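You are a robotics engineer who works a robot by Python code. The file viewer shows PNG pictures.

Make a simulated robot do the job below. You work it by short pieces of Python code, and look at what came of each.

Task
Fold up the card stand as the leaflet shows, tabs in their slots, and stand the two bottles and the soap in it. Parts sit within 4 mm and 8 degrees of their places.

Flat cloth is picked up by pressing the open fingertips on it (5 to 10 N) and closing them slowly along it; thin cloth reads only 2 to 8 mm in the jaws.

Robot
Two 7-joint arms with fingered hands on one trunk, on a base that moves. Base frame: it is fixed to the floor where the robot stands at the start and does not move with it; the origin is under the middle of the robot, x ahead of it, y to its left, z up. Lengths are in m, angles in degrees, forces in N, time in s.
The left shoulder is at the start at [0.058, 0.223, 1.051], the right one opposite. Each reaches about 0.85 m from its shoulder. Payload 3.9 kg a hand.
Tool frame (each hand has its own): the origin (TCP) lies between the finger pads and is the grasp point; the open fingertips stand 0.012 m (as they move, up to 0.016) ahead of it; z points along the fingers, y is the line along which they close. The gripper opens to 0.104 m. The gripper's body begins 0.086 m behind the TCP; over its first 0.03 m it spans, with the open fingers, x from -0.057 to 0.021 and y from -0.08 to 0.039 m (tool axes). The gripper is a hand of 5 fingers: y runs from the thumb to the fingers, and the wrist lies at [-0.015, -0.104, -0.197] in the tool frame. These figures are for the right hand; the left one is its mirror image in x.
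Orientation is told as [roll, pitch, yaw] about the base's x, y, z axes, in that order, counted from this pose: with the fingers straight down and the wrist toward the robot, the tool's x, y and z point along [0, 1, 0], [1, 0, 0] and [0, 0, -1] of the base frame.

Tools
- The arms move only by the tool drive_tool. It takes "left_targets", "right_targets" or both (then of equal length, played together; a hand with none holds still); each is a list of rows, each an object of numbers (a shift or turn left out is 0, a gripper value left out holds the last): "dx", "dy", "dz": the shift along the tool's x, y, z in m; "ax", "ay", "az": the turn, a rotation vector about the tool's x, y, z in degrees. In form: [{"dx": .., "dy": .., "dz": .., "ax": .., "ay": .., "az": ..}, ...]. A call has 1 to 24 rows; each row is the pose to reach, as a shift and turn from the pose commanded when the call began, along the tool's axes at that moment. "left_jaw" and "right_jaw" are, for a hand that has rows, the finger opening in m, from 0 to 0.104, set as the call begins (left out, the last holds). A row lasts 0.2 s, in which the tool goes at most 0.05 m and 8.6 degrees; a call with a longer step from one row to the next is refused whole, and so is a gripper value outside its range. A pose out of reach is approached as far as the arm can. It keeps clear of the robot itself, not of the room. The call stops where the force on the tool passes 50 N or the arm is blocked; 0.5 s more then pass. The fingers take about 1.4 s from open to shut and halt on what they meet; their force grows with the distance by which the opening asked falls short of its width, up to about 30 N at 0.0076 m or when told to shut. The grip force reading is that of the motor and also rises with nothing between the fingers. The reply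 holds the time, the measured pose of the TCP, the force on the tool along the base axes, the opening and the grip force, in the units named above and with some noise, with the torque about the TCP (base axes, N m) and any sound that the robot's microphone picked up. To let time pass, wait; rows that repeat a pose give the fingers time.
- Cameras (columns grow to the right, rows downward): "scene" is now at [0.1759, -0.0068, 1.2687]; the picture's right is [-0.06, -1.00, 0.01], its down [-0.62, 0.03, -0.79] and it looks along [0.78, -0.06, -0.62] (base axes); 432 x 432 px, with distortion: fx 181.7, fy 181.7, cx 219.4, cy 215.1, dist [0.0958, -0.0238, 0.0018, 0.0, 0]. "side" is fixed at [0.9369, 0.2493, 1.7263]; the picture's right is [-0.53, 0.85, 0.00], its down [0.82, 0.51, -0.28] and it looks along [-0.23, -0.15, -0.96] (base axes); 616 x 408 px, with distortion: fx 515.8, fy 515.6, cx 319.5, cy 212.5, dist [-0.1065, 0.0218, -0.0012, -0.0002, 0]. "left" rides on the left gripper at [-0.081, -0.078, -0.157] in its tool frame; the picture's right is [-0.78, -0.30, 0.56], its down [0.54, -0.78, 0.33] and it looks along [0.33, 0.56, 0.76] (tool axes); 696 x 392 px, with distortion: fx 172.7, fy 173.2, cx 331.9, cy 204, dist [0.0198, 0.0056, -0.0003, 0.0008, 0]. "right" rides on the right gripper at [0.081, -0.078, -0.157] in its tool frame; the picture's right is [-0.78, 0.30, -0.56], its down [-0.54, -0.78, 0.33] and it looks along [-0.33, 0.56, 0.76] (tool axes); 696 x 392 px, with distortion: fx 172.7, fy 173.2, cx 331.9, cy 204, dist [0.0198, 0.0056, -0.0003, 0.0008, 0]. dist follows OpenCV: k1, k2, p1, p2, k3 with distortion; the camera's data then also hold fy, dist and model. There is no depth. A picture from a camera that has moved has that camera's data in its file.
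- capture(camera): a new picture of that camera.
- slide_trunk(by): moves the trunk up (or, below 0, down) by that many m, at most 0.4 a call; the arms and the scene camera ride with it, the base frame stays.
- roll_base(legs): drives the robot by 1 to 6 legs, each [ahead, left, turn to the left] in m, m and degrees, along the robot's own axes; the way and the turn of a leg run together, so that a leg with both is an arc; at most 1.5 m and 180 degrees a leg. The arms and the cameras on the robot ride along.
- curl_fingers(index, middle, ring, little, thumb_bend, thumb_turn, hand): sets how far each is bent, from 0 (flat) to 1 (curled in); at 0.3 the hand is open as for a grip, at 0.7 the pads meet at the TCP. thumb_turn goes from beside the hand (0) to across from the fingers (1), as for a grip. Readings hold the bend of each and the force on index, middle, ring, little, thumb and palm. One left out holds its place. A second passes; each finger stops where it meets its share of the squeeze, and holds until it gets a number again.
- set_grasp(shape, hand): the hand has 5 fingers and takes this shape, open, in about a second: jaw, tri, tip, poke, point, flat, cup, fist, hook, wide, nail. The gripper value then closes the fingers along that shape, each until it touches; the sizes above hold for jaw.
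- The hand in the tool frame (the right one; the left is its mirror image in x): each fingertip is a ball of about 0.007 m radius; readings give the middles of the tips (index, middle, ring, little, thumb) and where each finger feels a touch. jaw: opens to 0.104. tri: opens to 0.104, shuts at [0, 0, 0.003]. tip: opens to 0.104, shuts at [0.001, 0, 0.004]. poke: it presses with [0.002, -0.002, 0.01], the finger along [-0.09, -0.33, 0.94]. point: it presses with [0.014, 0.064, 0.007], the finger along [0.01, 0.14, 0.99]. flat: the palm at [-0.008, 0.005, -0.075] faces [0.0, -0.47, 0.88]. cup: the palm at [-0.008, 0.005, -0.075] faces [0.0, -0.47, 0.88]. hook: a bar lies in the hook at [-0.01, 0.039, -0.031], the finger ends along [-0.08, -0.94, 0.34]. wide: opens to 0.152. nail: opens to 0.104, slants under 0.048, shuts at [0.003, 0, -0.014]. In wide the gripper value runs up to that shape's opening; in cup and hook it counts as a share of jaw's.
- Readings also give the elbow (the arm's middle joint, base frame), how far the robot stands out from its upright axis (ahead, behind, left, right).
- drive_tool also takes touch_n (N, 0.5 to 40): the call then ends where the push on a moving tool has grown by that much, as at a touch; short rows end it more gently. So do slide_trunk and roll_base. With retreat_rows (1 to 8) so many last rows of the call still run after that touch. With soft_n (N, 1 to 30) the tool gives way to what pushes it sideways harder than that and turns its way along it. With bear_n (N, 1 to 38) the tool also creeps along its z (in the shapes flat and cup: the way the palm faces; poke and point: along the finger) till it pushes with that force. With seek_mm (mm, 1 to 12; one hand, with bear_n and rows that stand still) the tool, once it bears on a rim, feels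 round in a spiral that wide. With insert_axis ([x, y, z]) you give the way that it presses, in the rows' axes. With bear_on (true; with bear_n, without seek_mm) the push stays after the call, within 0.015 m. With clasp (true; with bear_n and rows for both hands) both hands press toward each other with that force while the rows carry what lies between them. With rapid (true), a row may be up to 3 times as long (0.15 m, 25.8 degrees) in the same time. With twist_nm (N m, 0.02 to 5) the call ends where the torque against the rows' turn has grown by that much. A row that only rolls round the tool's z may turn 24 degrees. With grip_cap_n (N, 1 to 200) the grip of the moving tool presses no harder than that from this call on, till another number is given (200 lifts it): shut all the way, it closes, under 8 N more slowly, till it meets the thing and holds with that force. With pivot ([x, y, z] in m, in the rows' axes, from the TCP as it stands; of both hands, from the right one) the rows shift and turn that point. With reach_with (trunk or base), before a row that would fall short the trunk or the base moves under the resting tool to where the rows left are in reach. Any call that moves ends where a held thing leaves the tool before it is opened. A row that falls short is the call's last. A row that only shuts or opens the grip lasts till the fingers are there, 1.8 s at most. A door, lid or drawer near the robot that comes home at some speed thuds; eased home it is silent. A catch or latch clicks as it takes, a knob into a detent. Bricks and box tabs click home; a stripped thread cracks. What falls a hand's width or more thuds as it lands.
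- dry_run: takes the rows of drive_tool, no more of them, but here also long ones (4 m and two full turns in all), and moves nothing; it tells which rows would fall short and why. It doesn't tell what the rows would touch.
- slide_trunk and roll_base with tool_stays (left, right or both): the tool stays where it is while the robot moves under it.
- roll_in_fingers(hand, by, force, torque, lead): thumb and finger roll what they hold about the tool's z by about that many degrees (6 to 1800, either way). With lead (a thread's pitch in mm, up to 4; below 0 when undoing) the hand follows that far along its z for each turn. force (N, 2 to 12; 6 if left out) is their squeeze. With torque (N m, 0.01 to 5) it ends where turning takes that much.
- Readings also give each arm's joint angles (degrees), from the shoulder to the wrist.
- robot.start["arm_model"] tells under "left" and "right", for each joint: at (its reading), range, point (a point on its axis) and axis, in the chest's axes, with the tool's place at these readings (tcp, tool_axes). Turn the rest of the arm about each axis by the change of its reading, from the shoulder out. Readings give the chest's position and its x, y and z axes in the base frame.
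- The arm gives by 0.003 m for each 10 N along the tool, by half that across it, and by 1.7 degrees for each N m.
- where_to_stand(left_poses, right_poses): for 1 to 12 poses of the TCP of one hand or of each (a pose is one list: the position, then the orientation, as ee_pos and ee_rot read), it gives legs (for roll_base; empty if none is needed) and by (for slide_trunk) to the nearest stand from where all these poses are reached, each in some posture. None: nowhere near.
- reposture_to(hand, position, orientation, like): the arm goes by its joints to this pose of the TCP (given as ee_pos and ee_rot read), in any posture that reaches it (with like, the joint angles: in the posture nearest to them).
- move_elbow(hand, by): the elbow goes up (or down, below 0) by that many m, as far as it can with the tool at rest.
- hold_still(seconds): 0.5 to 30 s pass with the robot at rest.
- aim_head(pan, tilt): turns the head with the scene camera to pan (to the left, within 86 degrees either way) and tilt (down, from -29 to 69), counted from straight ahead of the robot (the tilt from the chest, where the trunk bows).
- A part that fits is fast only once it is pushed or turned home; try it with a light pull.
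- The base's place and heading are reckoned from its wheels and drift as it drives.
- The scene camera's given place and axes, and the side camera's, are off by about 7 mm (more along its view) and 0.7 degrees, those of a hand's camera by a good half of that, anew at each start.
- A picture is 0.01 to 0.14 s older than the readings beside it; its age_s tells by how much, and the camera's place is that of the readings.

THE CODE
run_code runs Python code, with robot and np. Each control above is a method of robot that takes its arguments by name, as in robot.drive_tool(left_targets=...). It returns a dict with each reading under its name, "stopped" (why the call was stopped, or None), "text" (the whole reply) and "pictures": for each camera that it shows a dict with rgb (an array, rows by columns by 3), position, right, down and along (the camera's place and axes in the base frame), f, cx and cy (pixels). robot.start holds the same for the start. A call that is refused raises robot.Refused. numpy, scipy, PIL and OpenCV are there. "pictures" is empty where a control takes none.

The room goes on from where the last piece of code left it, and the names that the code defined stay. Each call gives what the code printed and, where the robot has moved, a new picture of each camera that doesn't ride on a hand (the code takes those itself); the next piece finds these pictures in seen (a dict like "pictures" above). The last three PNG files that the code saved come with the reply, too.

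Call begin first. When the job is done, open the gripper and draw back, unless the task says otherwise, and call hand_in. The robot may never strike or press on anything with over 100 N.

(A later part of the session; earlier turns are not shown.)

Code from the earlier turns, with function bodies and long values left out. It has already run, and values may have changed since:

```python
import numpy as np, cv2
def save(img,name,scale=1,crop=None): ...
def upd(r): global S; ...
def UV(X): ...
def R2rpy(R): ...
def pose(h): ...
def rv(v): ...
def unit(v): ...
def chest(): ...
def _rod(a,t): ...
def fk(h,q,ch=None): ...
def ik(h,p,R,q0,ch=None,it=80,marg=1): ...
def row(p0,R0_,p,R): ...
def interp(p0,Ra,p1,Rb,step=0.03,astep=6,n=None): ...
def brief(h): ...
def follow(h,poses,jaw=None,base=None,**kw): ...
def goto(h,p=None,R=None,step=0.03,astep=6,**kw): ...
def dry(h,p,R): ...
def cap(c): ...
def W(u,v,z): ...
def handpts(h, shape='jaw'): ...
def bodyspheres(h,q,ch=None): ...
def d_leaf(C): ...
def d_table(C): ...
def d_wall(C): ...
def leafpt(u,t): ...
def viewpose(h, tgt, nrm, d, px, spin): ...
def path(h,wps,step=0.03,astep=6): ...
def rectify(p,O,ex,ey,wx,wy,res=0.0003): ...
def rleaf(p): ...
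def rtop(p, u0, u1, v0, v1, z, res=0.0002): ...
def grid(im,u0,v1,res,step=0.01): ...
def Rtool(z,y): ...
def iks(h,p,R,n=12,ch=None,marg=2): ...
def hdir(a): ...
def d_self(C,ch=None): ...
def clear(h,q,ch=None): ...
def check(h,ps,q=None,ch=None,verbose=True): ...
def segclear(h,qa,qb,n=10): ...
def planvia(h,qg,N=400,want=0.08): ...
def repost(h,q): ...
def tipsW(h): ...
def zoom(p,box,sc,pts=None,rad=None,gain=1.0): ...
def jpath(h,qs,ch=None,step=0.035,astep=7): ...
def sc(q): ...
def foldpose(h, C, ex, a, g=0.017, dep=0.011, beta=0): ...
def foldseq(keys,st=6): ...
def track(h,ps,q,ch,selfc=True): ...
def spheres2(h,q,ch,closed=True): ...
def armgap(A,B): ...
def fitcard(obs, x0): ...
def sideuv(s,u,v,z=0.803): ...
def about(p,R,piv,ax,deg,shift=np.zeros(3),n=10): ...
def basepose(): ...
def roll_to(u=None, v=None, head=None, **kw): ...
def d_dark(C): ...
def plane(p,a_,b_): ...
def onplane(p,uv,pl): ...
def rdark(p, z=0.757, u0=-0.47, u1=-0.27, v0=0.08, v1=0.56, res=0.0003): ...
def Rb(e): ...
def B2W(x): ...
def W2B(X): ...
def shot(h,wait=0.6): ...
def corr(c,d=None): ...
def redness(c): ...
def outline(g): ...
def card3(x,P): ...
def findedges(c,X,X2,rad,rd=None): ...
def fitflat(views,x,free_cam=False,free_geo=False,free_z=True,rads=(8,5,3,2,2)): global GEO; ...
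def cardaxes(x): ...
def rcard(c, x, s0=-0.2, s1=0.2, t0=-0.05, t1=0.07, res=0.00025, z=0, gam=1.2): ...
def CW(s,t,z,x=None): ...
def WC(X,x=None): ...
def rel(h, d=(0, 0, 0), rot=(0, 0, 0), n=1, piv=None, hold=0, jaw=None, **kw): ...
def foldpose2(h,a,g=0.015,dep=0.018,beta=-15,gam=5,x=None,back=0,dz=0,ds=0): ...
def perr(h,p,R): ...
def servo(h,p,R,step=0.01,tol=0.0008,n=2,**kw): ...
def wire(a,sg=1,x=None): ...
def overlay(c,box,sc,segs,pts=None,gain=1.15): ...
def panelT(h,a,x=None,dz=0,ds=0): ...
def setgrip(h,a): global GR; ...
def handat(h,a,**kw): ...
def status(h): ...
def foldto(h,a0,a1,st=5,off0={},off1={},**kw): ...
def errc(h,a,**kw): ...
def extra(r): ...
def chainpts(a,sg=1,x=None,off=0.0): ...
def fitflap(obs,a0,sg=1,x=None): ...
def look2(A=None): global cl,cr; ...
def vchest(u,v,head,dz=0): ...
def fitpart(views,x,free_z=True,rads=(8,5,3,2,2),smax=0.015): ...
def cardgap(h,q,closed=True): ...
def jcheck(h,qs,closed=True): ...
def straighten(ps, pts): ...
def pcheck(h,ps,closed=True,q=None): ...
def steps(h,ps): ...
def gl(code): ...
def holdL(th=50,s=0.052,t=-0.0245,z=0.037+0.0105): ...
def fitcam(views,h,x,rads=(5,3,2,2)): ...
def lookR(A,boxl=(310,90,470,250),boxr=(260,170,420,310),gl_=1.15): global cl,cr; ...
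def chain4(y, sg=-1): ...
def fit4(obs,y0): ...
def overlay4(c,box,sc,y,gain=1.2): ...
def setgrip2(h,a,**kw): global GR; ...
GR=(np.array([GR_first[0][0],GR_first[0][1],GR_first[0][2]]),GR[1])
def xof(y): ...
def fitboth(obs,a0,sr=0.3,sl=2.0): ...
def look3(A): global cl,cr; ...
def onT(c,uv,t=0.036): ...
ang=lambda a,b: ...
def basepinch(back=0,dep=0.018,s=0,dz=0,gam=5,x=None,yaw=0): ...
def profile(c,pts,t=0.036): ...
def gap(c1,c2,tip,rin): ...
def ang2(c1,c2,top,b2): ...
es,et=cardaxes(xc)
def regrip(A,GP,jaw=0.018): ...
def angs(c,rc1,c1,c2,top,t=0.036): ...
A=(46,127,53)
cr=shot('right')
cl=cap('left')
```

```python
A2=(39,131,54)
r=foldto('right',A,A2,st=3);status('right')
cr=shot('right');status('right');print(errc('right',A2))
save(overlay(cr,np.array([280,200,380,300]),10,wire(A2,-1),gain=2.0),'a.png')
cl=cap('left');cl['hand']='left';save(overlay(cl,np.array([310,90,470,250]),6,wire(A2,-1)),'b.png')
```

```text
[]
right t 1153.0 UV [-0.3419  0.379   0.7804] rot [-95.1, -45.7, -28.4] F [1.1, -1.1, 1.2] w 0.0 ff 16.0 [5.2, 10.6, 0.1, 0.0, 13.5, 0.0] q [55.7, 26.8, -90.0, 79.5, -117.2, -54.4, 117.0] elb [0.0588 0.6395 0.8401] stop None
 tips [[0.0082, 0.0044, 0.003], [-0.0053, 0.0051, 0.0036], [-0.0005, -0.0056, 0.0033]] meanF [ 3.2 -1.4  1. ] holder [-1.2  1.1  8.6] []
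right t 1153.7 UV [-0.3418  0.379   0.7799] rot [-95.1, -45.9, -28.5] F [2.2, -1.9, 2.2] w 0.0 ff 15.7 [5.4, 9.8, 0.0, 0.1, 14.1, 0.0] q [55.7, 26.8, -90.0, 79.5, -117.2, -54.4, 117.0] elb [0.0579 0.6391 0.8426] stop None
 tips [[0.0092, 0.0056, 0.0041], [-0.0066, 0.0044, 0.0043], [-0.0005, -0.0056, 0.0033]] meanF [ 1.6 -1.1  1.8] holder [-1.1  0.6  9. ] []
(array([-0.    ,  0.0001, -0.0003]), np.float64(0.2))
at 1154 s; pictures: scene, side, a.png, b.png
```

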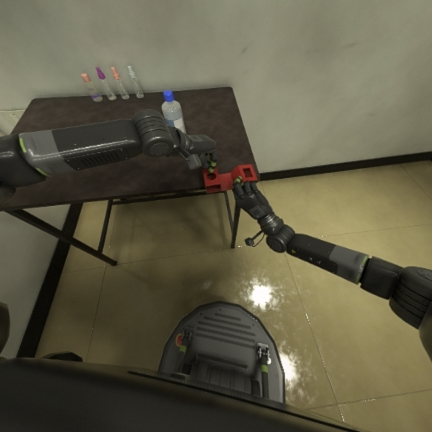

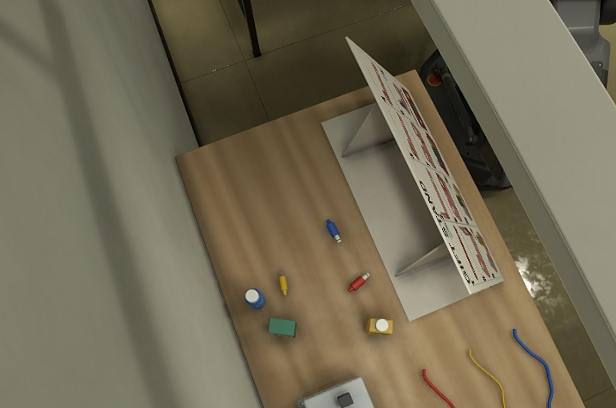

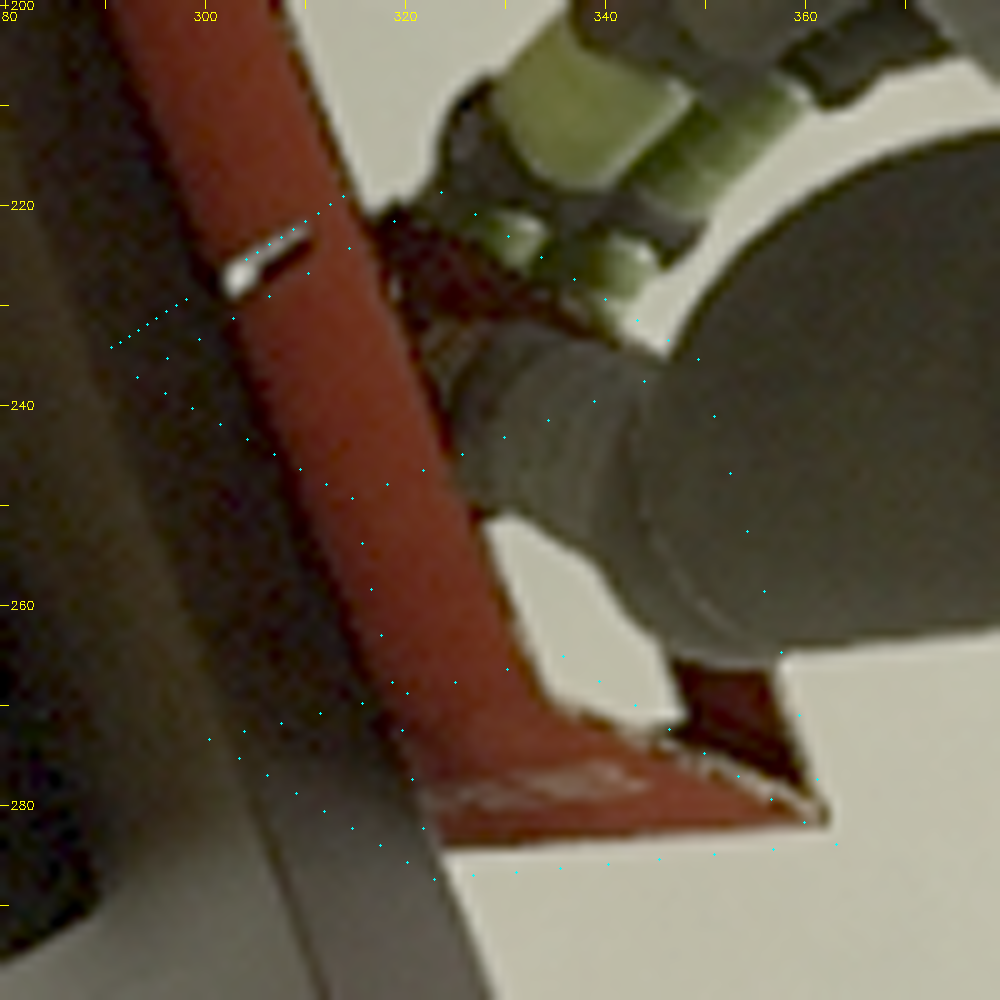

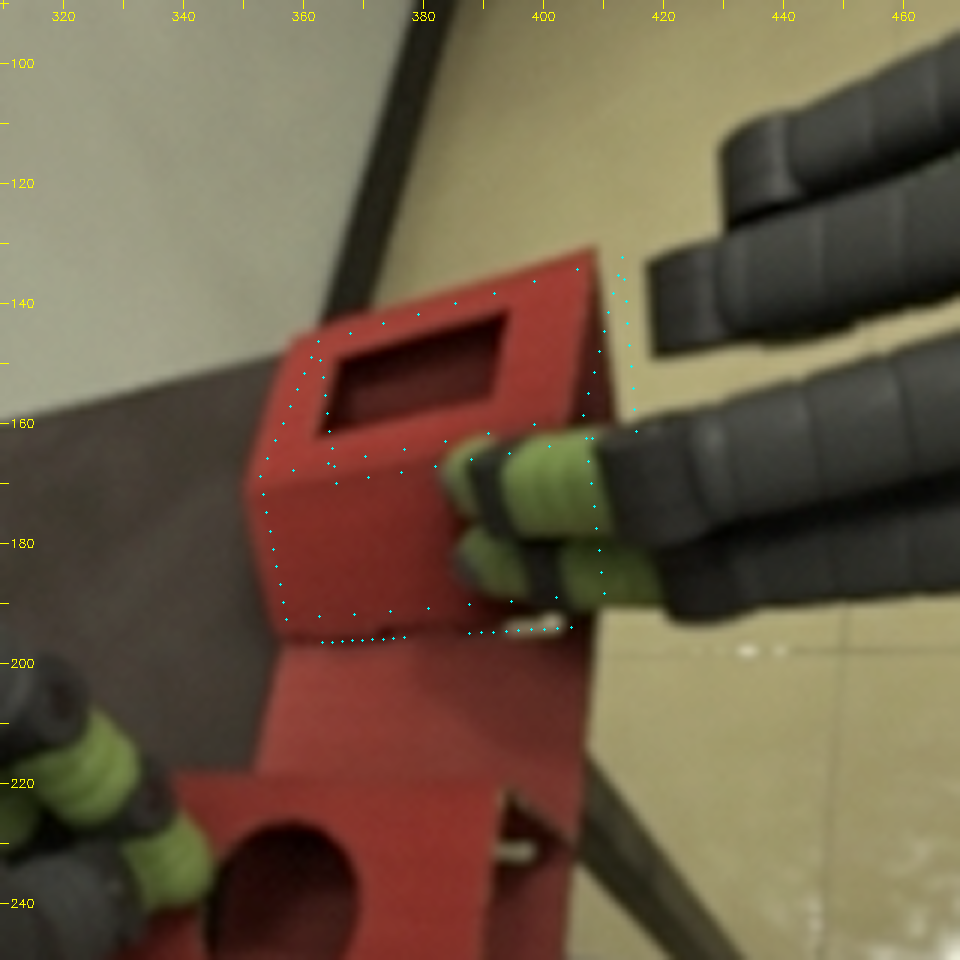

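```python
angs(cr,(307.5,200),(334.3,270),(361.5,281),(357,265.3))
print(onT(cr,(319.5,220)),onT(cr,(340,232)))
```

```text
[[-0.0054, 0.036, -0.0043], [-0.0749, 0.036, -0.0046], [-0.0966, 0.036, 0.0209], [-0.0821, 0.036, 0.0234]] base 0.3 c1 50.0 c2 120.5 LW 0.0335
[-0.0277  0.036   0.0004] [-0.0455  0.036   0.0193]
at 1154 s; pictures: none, as the robot has not moved
```

```python
GR=(GR[0]-np.array([0.0015,0,0]),GR[1]);print(GR[0])
keys=[A2,(60,108,54),(85,88,50),(97,82,47)]
Q=pcheck('right',[handat('right',a) for a in foldseq(keys,5)])
for a0,a1 in zip(keys[:-1],keys[1:]):
    r=foldto('right',a0,a1,st=4);brief('right')
A=keys[-1]
def lookS(A,box=(280,200,380,310)):
    global cr,cl
    cr=shot('right');status('right');print(errc('right',A))
    save(overlay(cr,np.array(box),9,wire(A,-1),gain=2.0),'a.png')
    cl=cap('left');cl['hand']='left';save(overlay(cl,np.array([310,100,470,260]),6,wire(A,-1)),'b.png')
lookS(A)
```

```text
[ 0.0115 -0.0221  0.0001]
right 14 err 0.0001 marg 46.7 clear [ 0.685  0.642  1.025 -0.007  0.189] card 0.004 arm 0.046 q [  55.   24.  -89.   81. -116.  -51.  111.]
[]
right t 1155.3 UV [-0.3431  0.3722  0.7908] rot [-95.4, -47.8, -28.3] F [-0.6, 2.2, 0.5] w 0.0 ff 16.0 [5.0, 9.5, 0.0, 0.1, 15.7, 0.1] q [55.3, 26.3, -88.8, 81.5, -115.6, -53.7, 115.8] elb [0.0556 0.6378 0.8408] stop None
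[]
right t 1157.2 UV [-0.3406  0.3543  0.7928] rot [-95.0, -46.9, -28.2] F [-1.4, 1.6, 0.2] w 0.0 ff 16.1 [4.9, 9.6, 0.1, 0.0, 15.9, 0.0] q [55.0, 25.1, -88.7, 82.4, -115.1, -52.0, 113.2] elb [0.055  0.6337 0.8358] stop None
[]
right t 1158.2 UV [-0.3418  0.347   0.7846] rot [-95.2, -43.5, -28.8] F [-1.1, 2.8, -0.2] w 0.0 ff 16.1 [5.1, 9.7, 0.1, 0.1, 16.2, 0.1] q [54.8, 24.3, -89.0, 81.8, -115.7, -50.7, 110.2] elb [0.0539 0.6287 0.8329] stop None
right t 1158.9 UV [-0.3419  0.3469  0.7845] rot [-95.2, -43.5, -28.8] F [-1.6, 3.3, 0.5] w 0.0 ff 15.9 [5.1, 9.4, 0.0, 0.1, 15.8, 0.0] q [54.9, 24.3, -89.0, 81.8, -115.7, -50.7, 110.3] elb [0.0539 0.6287 0.8329] stop None
 tips [[0.0098, 0.0058, 0.0041], [-0.0067, 0.0033, 0.0035], [0.0007, -0.0073, 0.0029]] meanF [-2.7  2.   0.3] holder [ 1.1 -0.5  8.8] []
(array([ 0.0006, -0.0001, -0.0019]), np.float64(0.54))
at 1160 s; pictures: scene, side, a.png, b.png
```

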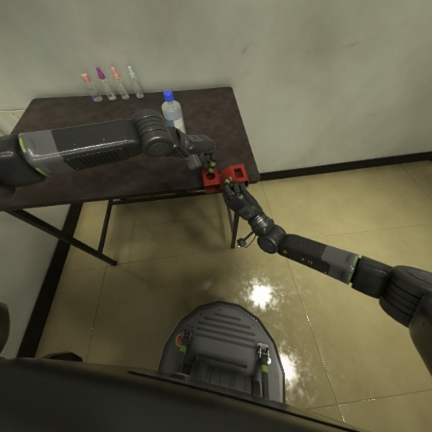

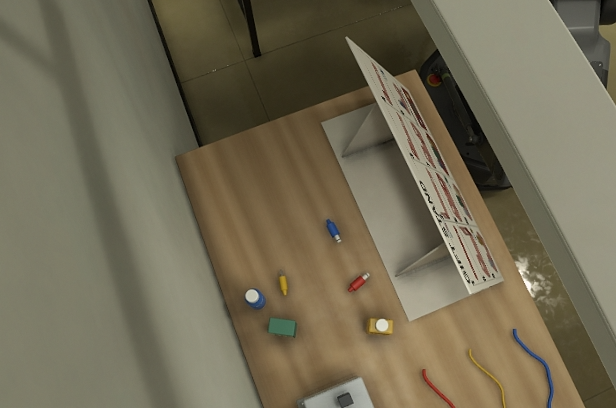

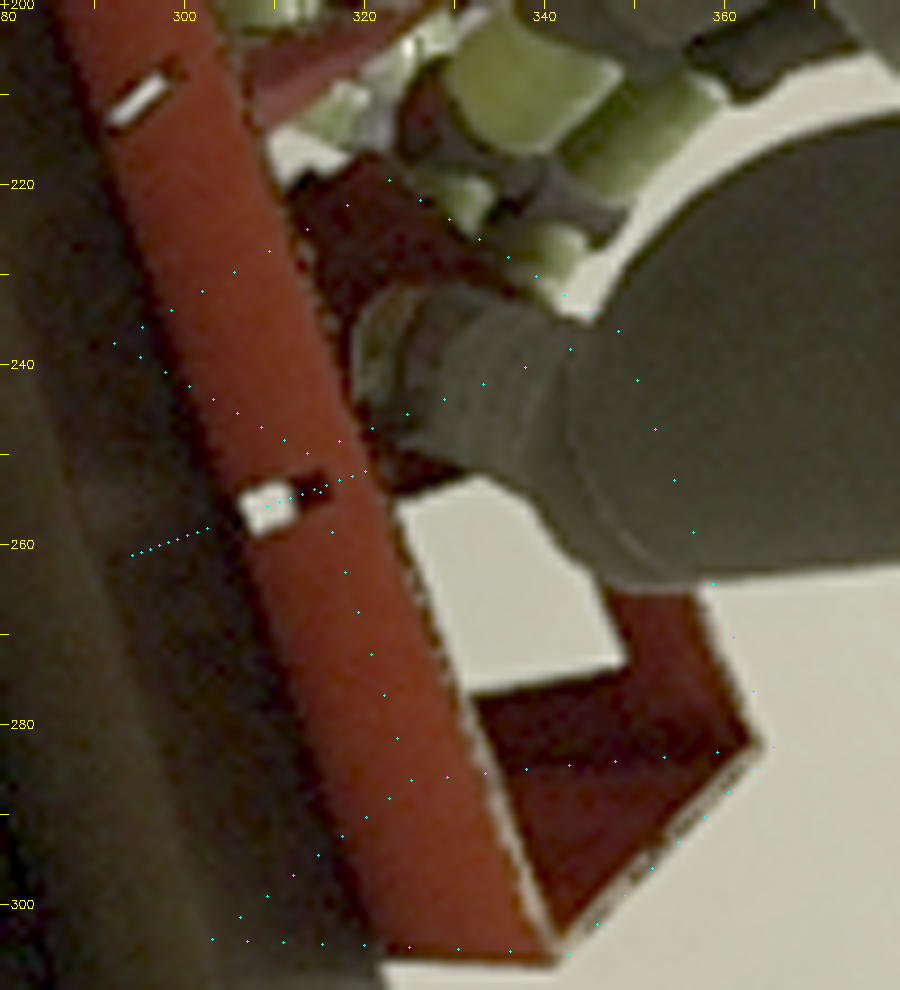

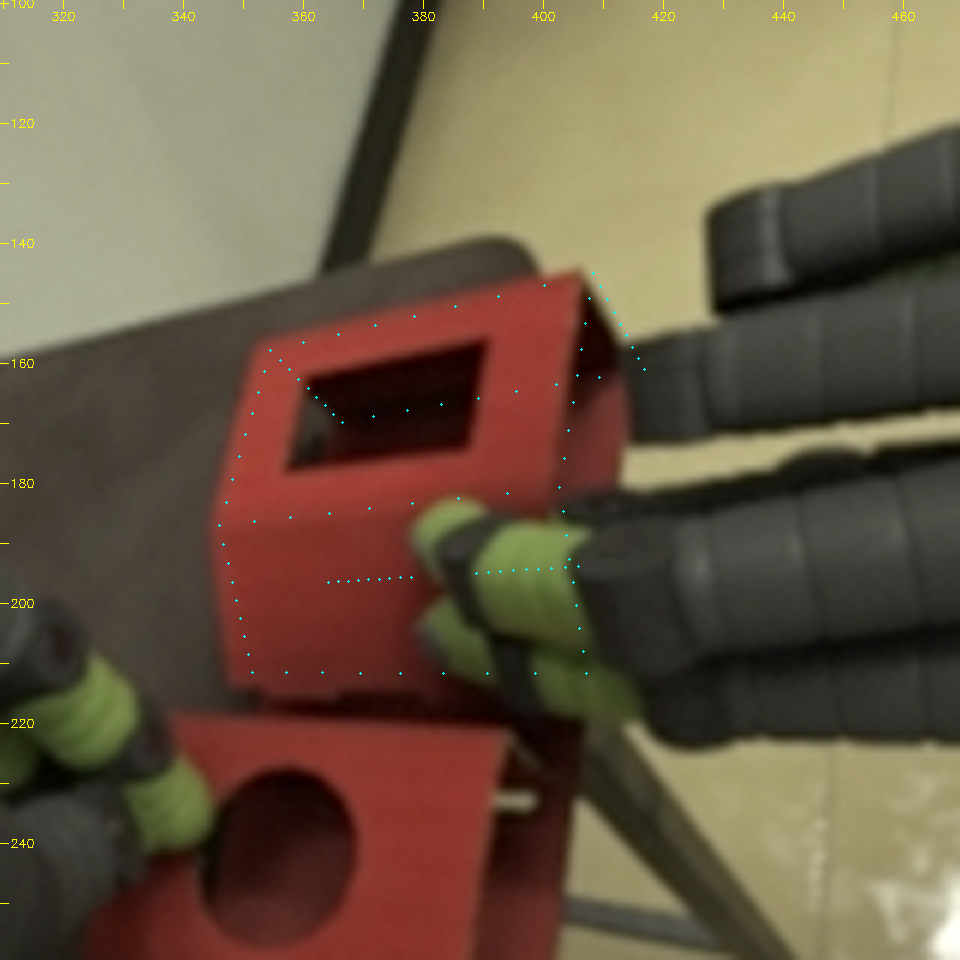

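```python
angs(cr,(303.5,200),(341.5,305.7),(363.7,282),(357.3,265.5))
print(onT(cr,(321,217)),onT(cr,(338,232)))
```

```text
[[0.0274, 0.036, -0.0039], [-0.0716, 0.036, -0.0022], [-0.0663, 0.036, 0.0324], [-0.0498, 0.036, 0.0323]] base -1.0 c1 97.7 c2 81.6 LW 0.0349
[0.0072 0.036  0.0094] [-0.012   0.036   0.0237]
at 1160 s; pictures: none, as the robot has not moved
```

```python
A2=(102,81,45)
r=foldto('right',A,A2,st=2);lookS(A2,(280,205,380,315))
```

```text
[]
right t 1163.3 UV [-0.3422  0.3445  0.7829] rot [-94.3, -41.7, -29.1] F [-1.0, 2.5, 0.4] w 0.0 ff 15.9 [5.2, 9.3, 0.1, 0.1, 15.6, 0.0] q [55.3, 24.5, -89.3, 82.1, -115.8, -49.4, 109.6] elb [0.0513 0.6308 0.8388] stop None
 tips [[0.0105, 0.007, 0.0039], [-0.0067, 0.0033, 0.0035], [0.0017, -0.0068, 0.0027]] meanF [-2.2  1.8  0.4] holder [ 1.6 -1.1  9. ] []
(array([ 0.0003, -0.0003,  0.0006]), np.float64(0.19))
at 1164 s; pictures: scene, side, a.png, b.png
```

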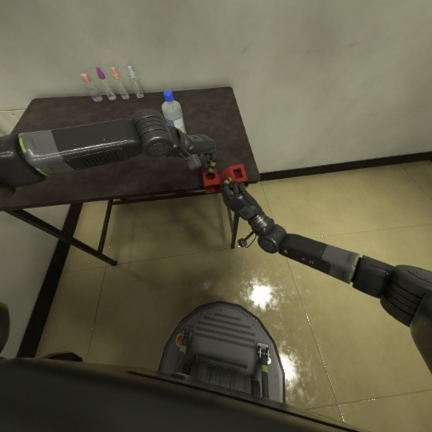

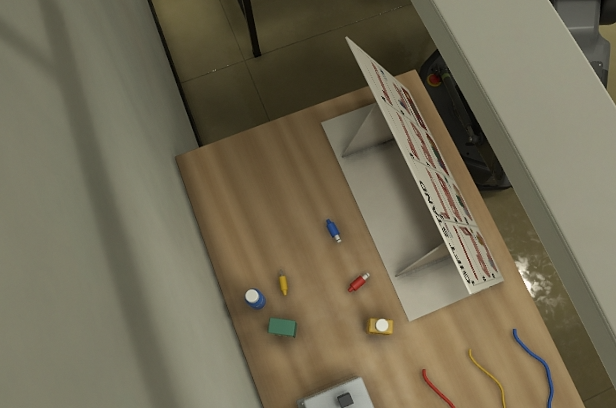

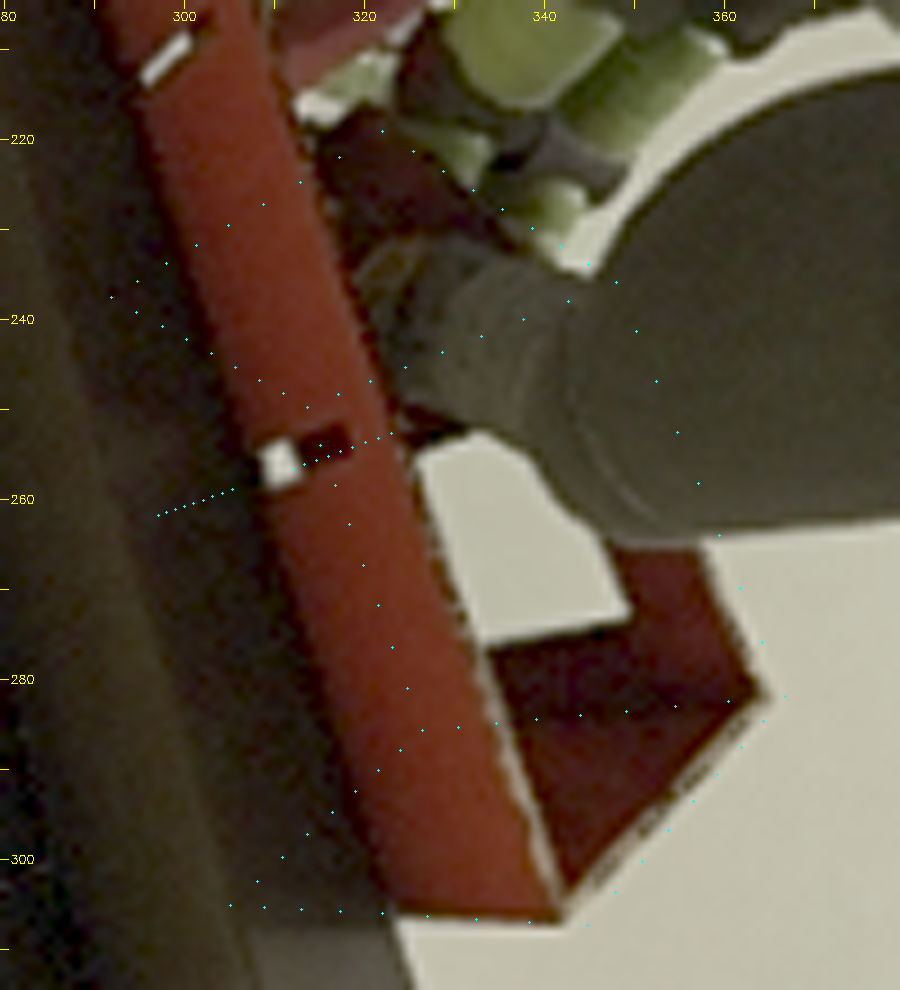

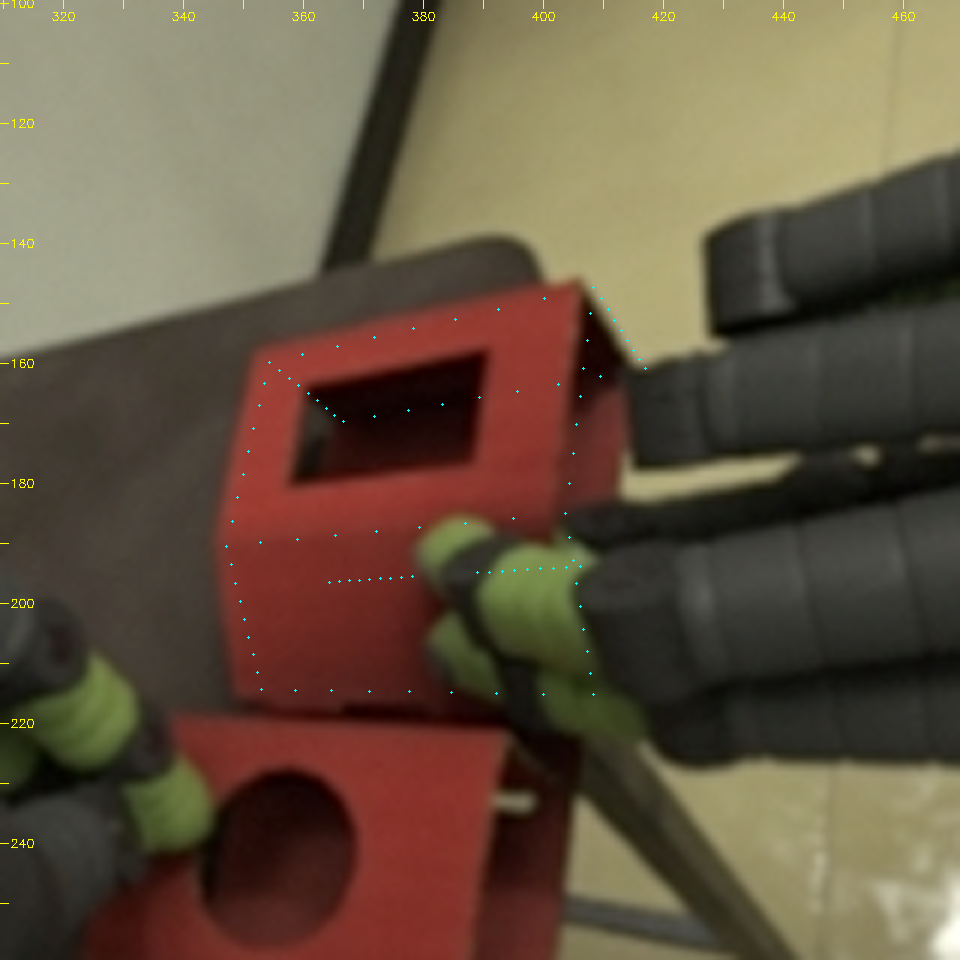

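```python
angs(cr,(307.5,205),(342.3,306.3),(364.5,281.7),(357.8,265.3))
A3=(90,88,55)
r=foldto('right',A2,A3,st=3);upd(robot.hold_still(seconds=0.5));status('right')
r=rel('right',(0,0,0),n=1,hold=3,jaw=0.014);extra(r)
r=rel('right',0.04*et,n=4,touch_n=4);extra(r)
lookS(A3,(270,180,380,300))
```

```text
[[0.0229, 0.036, -0.0054], [-0.0702, 0.036, -0.0031], [-0.0633, 0.036, 0.0311], [-0.047, 0.036, 0.0302]] base -1.4 c1 100.0 c2 81.8 LW 0.0349
[]
right t 1167.8 UV [-0.3447  0.353   0.7868] rot [-93.7, -36.7, -29.0] F [0.9, -1.3, 0.3] w 0.0 ff 16.3 [5.3, 9.4, 0.0, 0.0, 13.8, 0.1] q [57.3, 26.9, -89.9, 84.2, -116.4, -45.8, 107.9] elb [0.0531 0.6442 0.8479] stop None
 tips [[0.0105, 0.007, 0.0039], [-0.0063, 0.0036, 0.0044], [0.0026, -0.0055, 0.0032]] meanF [ 1.1  0.  -0.1] holder [ 0.5 -0.4  8.7] []
[]
[]
right t 1172.6 UV [-0.302   0.3543  0.7859] rot [-93.7, -36.8, -29.0] F [1.3, 0.3, -0.8] w 0.0141 ff 0.2 [0.0, 0.1, 0.1, 0.0, 0.0, 0.1] q [53.9, 31.8, -89.6, 92.6, -115.6, -45.6, 102.7] elb [0.0803 0.658  0.843 ] stop None
 tips [[0.0085, 0.0135, 0.0041], [-0.0079, 0.0148, 0.0042], [-0.0003, -0.0149, 0.0028]] meanF [0.4 0.  0.1] holder [ 0.6 -0.2  8.9] []
(array([-0.0014,  0.0399, -0.0007]), np.float64(0.37))
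at 1173 s; pictures: scene, side, a.png, b.png
```

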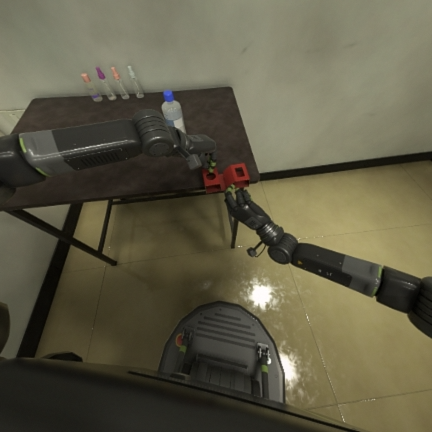

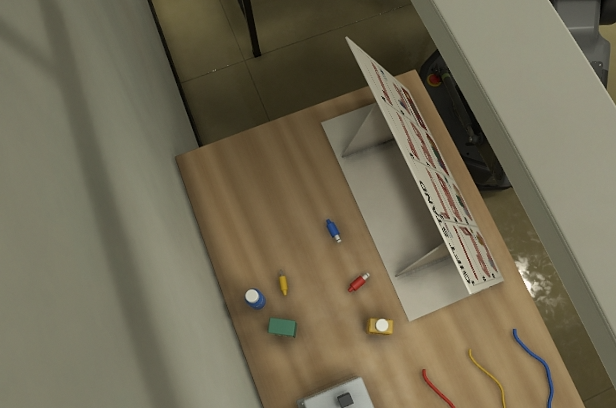

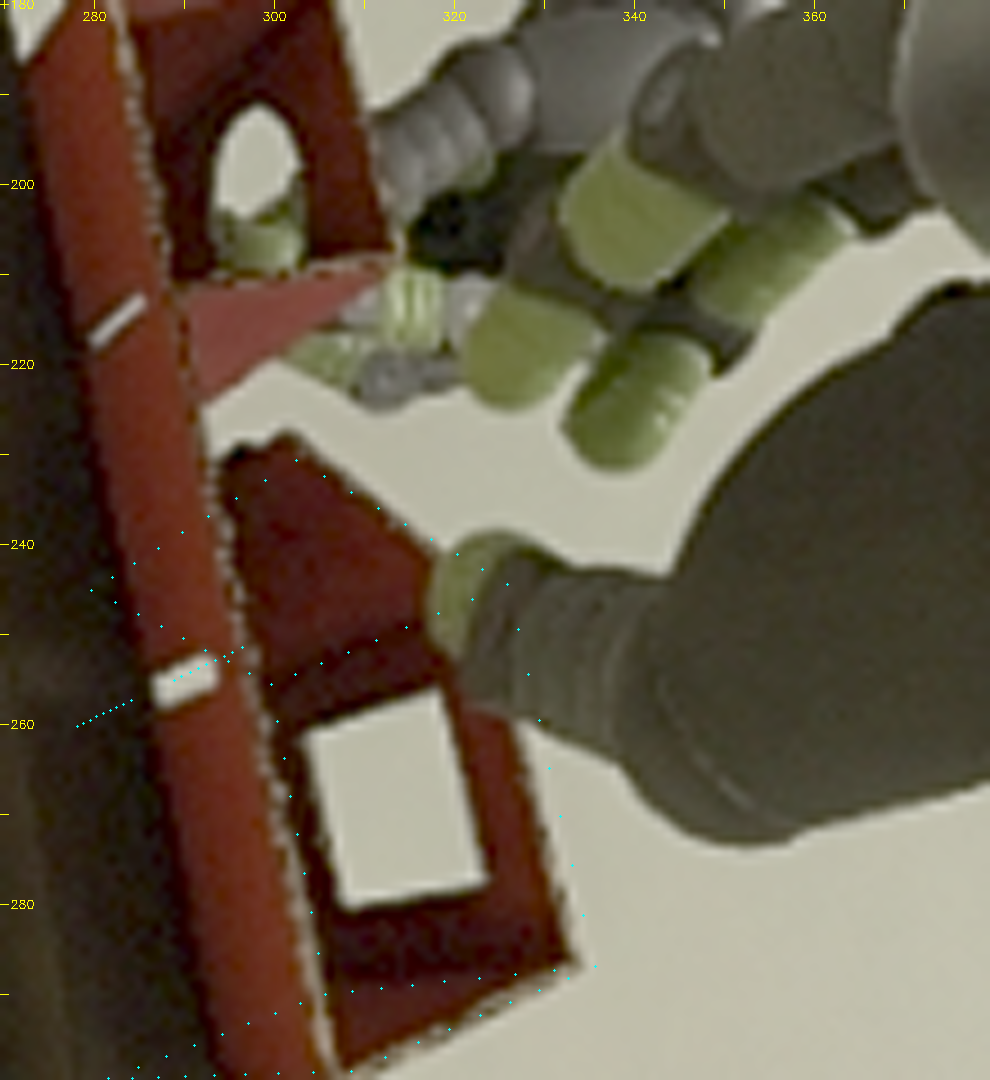

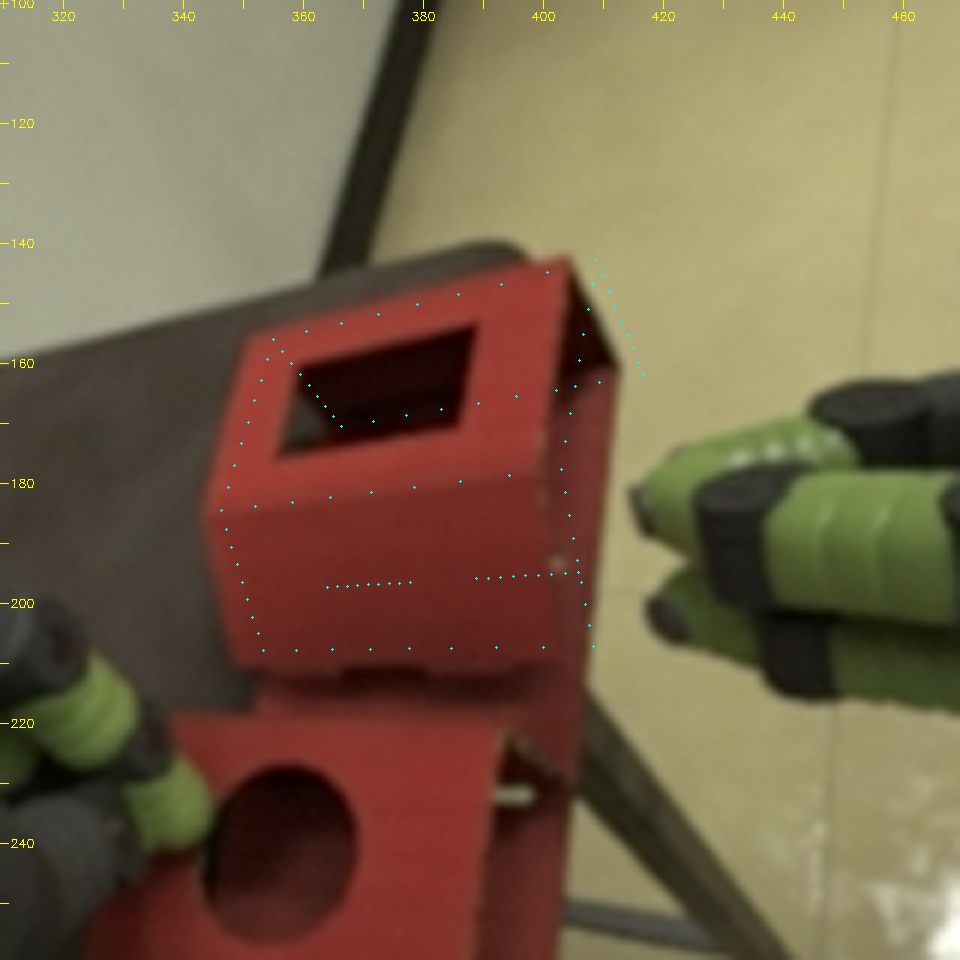

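```python
obs=[(cr,-1,(0,1),(307.3,299.3),0),(cr,-1,(1,1),(333.7,286.7),1),(cr,-1,(3,1),(302,227.7),0),(cr,1,(2,1),(313.5,208),1),(cr,1,(3,1),(289.5,211.3),0),
(cl,-1,(1,1),(404.3,142.3),1),(cl,-1,(1,-1),(351.5,155),1),(cl,-1,(2,1),(400,178.5),1),(cl,-1,(2,-1),(343.3,184.5),1),(cl,-1,(3,1),(401.5,209.5),1),(cl,-1,(3,-1),(349,210.5),1),(cl,-1,(0,1),(412.7,160.5),0),(cl,1,(2,1),(393.5,221),1)]
y=fitboth(obs,(90,87,52))
angs(cr,(283,181),(307.3,299.3),(333.3,286.5),(327.3,260.5))
```

```text
[ 0.0003 -0.0031  0.111  90.8452 88.4873 44.3617 -0.072   0.0569 -1.1325 -0.9894 -0.0005]
[-0.9 -0.6  0.6  0.5 -0.2 -0.4  1.1  1.6 -0.2 -1.4  0.4 -0.   0.4  0.3 -1.1 -0.1 -0.   0.5  1.5  0.3 -0.7 -0.6  0.3  1.4 -0.6 -1.7 -0.2  0.1 -0.4 -0.3 -0.2]
[[0.0611, 0.036, -0.0024], [-0.0722, 0.036, -0.0024], [-0.0707, 0.036, 0.0317], [-0.0423, 0.036, 0.0325]] base 0.0 c1 92.5 c2 86.0 LW 0.0342
at 1173 s; pictures: none, as the robot has not moved
```

```python
xc=xof(y);es,et=cardaxes(xc);print(UV(xc[:3]),es,et)
A=(91,87.5,46);GP=dict(beta=0,g=0.021,dep=0.019)
keys=[A,(91,80,60),(91,78,90),(91,79,124)]
Q=pcheck('right',path(*pose('right'),*foldpose2('right',A,back=0.04,**GP)) +[foldpose2('right',a,**GP) for a in foldseq(keys,5)]);print(Q.min(0).round(),Q.max(0).round())
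```

```text
[-0.367   0.3354  0.7595] [ 0.8149 -0.5796  0.    ] [0.5796 0.8149 0.    ]
Traceback (most recent call last):
  File "code207", line 4, in <module>
    Q=pcheck('right',path(*pose('right'),*foldpose2('right',A,back=0.04,**GP)) +[foldpose2('right',a,**GP) for a in foldseq(keys,5)]);print(Q.min(0).round(),Q.max(0).round())
                     ~~~~^^^^^^^^^^^^^^^^^^^^^^^^^^^^^^^^^^^^^^^^^^^^^^^^^^^^^
  File "code9", line 3, in path
    p0,Ra=pose(h);out=[]
          ~~~~^^^
numpy._core._exceptions._UFuncNoLoopError: ufunc 'add' did not contain a loop with signature matching types (dtype('float64'), dtype('<U7')) -> None
at 1173 s; pictures: none, as the robot has not moved
```

```python
Q=pcheck('right',path('right',*foldpose2('right',A,back=0.04,**GP)) +[foldpose2('right',a,**GP) for a in foldseq(keys,5)]);print(Q.min(0).round(),Q.max(0).round())
regrip(A,GP);status('right');lookS(A)
```

```text
Traceback (most recent call last):
  File "code208", line 1, in <module>
    Q=pcheck('right',path('right',*foldpose2('right',A,back=0.04,**GP)) +[foldpose2('right',a,**GP) for a in foldseq(keys,5)]);print(Q.min(0).round(),Q.max(0).round())
                     ~~~~^^^^^^^^^^^^^^^^^^^^^^^^^^^^^^^^^^^^^^^^^^^^^^
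  File "code9", line 4, in path
    for p,R in wps:
        ^^^
TypeError: cannot unpack non-iterable numpy.float64 object
at 1173 s; pictures: none, as the robot has not moved
```

```python
Q=pcheck('right',path('right',[foldpose2('right',A,back=0.04,**GP)]) +[foldpose2('right',a,**GP) for a in foldseq(keys,5)]);print(Q.min(0).round(),Q.max(0).round())
regrip(A,GP);status('right');lookS(A)
```

```text
right 19 err 0.0001 marg 35.1 clear [ 0.685  0.642  1.021 -0.012  0.184] card 0.002 arm 0.043 q [  50.   30.  -63.  101. -129.   21.   70.]
[  50.   23.  -90.   79. -129.  -52.   68.] [  63.   33.  -63.  101. -113.   21.  113.]
STOP stopped in row 7 (right hand): the force on the tool changed by as much as was asked; the commanded pose now lies on the row's line, as far along as the tool got
servo right [0.0009 0.432 ]
[]
grip [ 0.021  -0.0197 -0.0001]
[[0.0284, -0.0163, -0.0052], [0.0127, -0.018, -0.0053], [0.0189, -0.0173, 0.0068]]
right t 1185.4 UV [-0.3474  0.3438  0.7808] rot [-94.8, -44.9, -28.6] F [0.5, -0.5, -0.4] w 0.0 ff 15.8 [7.2, 6.9, 0.1, 0.0, 13.6, 0.0] q [54.8, 23.0, -89.2, 79.6, -116.0, -51.9, 112.3] elb [0.0518 0.6239 0.8312] stop None
 tips [[0.0074, 0.0049, 0.0038], [-0.0083, 0.005, 0.0021], [-0.002, -0.0071, 0.0018]] meanF [ 1.2 -0.  -0.1] holder [-0.1  0.3  1. ] []
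right t 1186.1 UV [-0.3473  0.3439  0.7809] rot [-94.9, -44.9, -28.6] F [-0.4, 0.2, 1.3] w 0.0 ff 16.0 [7.2, 6.7, 0.0, 0.1, 13.7, 0.0] q [54.8, 23.0, -89.2, 79.6, -116.0, -51.9, 112.3] elb [0.0518 0.6239 0.8312] stop None
 tips [[0.0074, 0.0049, 0.0038], [-0.0083, 0.005, 0.0021], [-0.002, -0.0071, 0.0018]] meanF [ 0.4 -0.4 -0.1] holder [-0.5 -0.1  1.2] []
(array([-0.0001,  0.0001,  0.0001]), np.float64(0.1))
at 1187 s; pictures: scene, side, a.png, b.png
```

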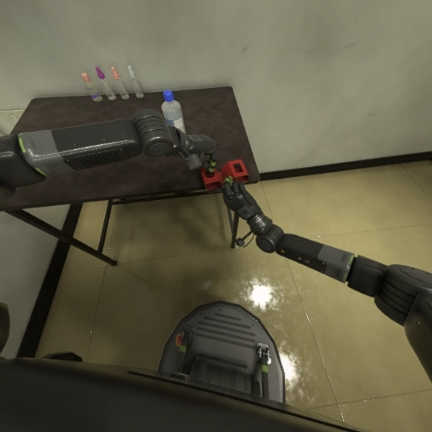

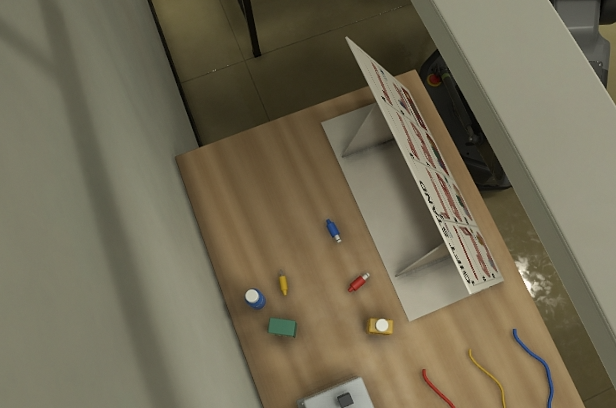

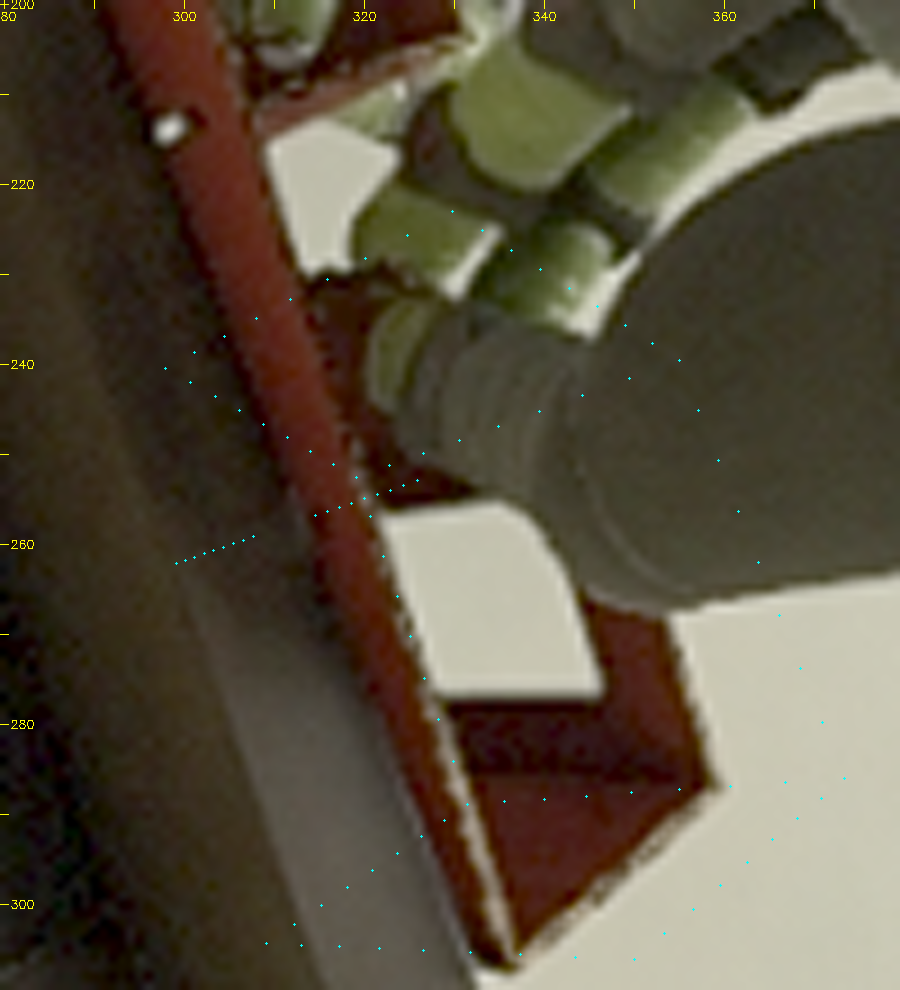

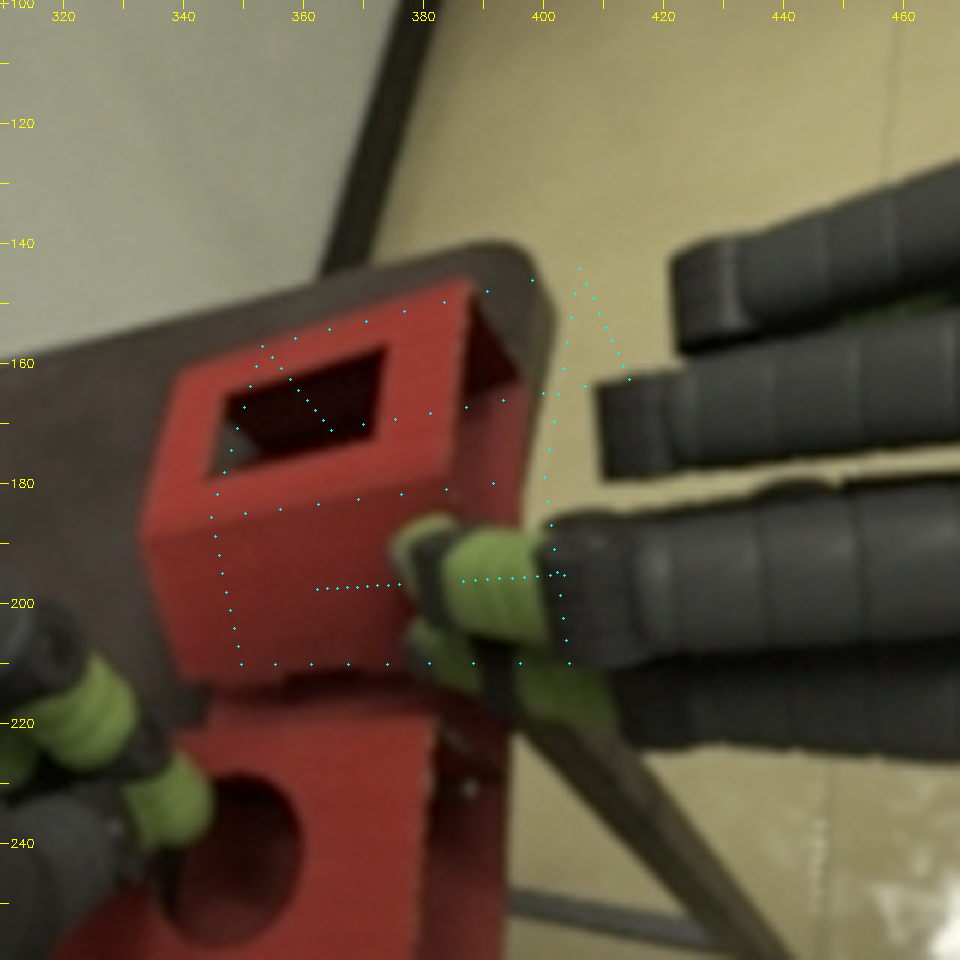

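```python
obs=[(cr,-1,(0,1),(336.5,306.5),0),(cr,-1,(1,1),(359.5,287),1),(cr,1,(2,1),(332.5,203.5),1),(cr,1,(3,1),(307,210),0),
(cl,-1,(1,1),(388.5,146),1),(cl,-1,(1,-1),(338.7,162.3),1),(cl,-1,(2,1),(384.5,179),1),(cl,-1,(2,-1),(332.3,189),1),(cl,-1,(3,-1),(339.3,213),1),(cl,-1,(0,1),(397.3,163.5),0),(cl,1,(2,1),(382.7,218.7),1)]
y=fitboth(obs,(90,87,48));x1=xof(y);print(UV(x1[:3]))
print('holder tips',[WC(p_,x1).round(4) for p_ in tipsW('left')[[0,1,4]]],'right tips',[WC(p_,x1).round(4) for p_ in tipsW('right')[[0,1,4]]])
save(overlay(cr,np.array([270,150,380,315]),6,wire(y[3:6],-1,x1)+wire((90,90,90),1,x1),gain=2.0),'a.png')
save(overlay(cl,np.array([290,130,450,300]),6,wire(y[3:6],-1,x1)+wire((90,90,90),1,x1)),'b.png')
```

```text
[ 0.0026 -0.0125  5.4487 92.7254 83.5571 50.0224 -0.0841  0.0369 -1.6225 -1.3593 -0.0006]
[-0.5 -0.1  0.4  0.1  0.3  1.   0.2 -1.3 -0.6  0.6  1.  -0.5 -0.3 -0.2 -0.1  0.3  0.1  0.2  0.3  0.5 -0.2 -0.8 -0.2  0.1 -0.6 -0.5 -0.2]
[-0.3795  0.3327  0.7595]
holder tips [array([ 0.039 , -0.0085,  0.0435]), array([ 0.0496, -0.0254,  0.0451]), array([ 0.0423, -0.018 ,  0.0468])] right tips [array([0.0006, 0.0289, 0.0199]), array([-0.0103,  0.0317,  0.0309]), array([-0.0145,  0.0313,  0.0179])]
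at 1187 s; pictures: a.png, b.png
```

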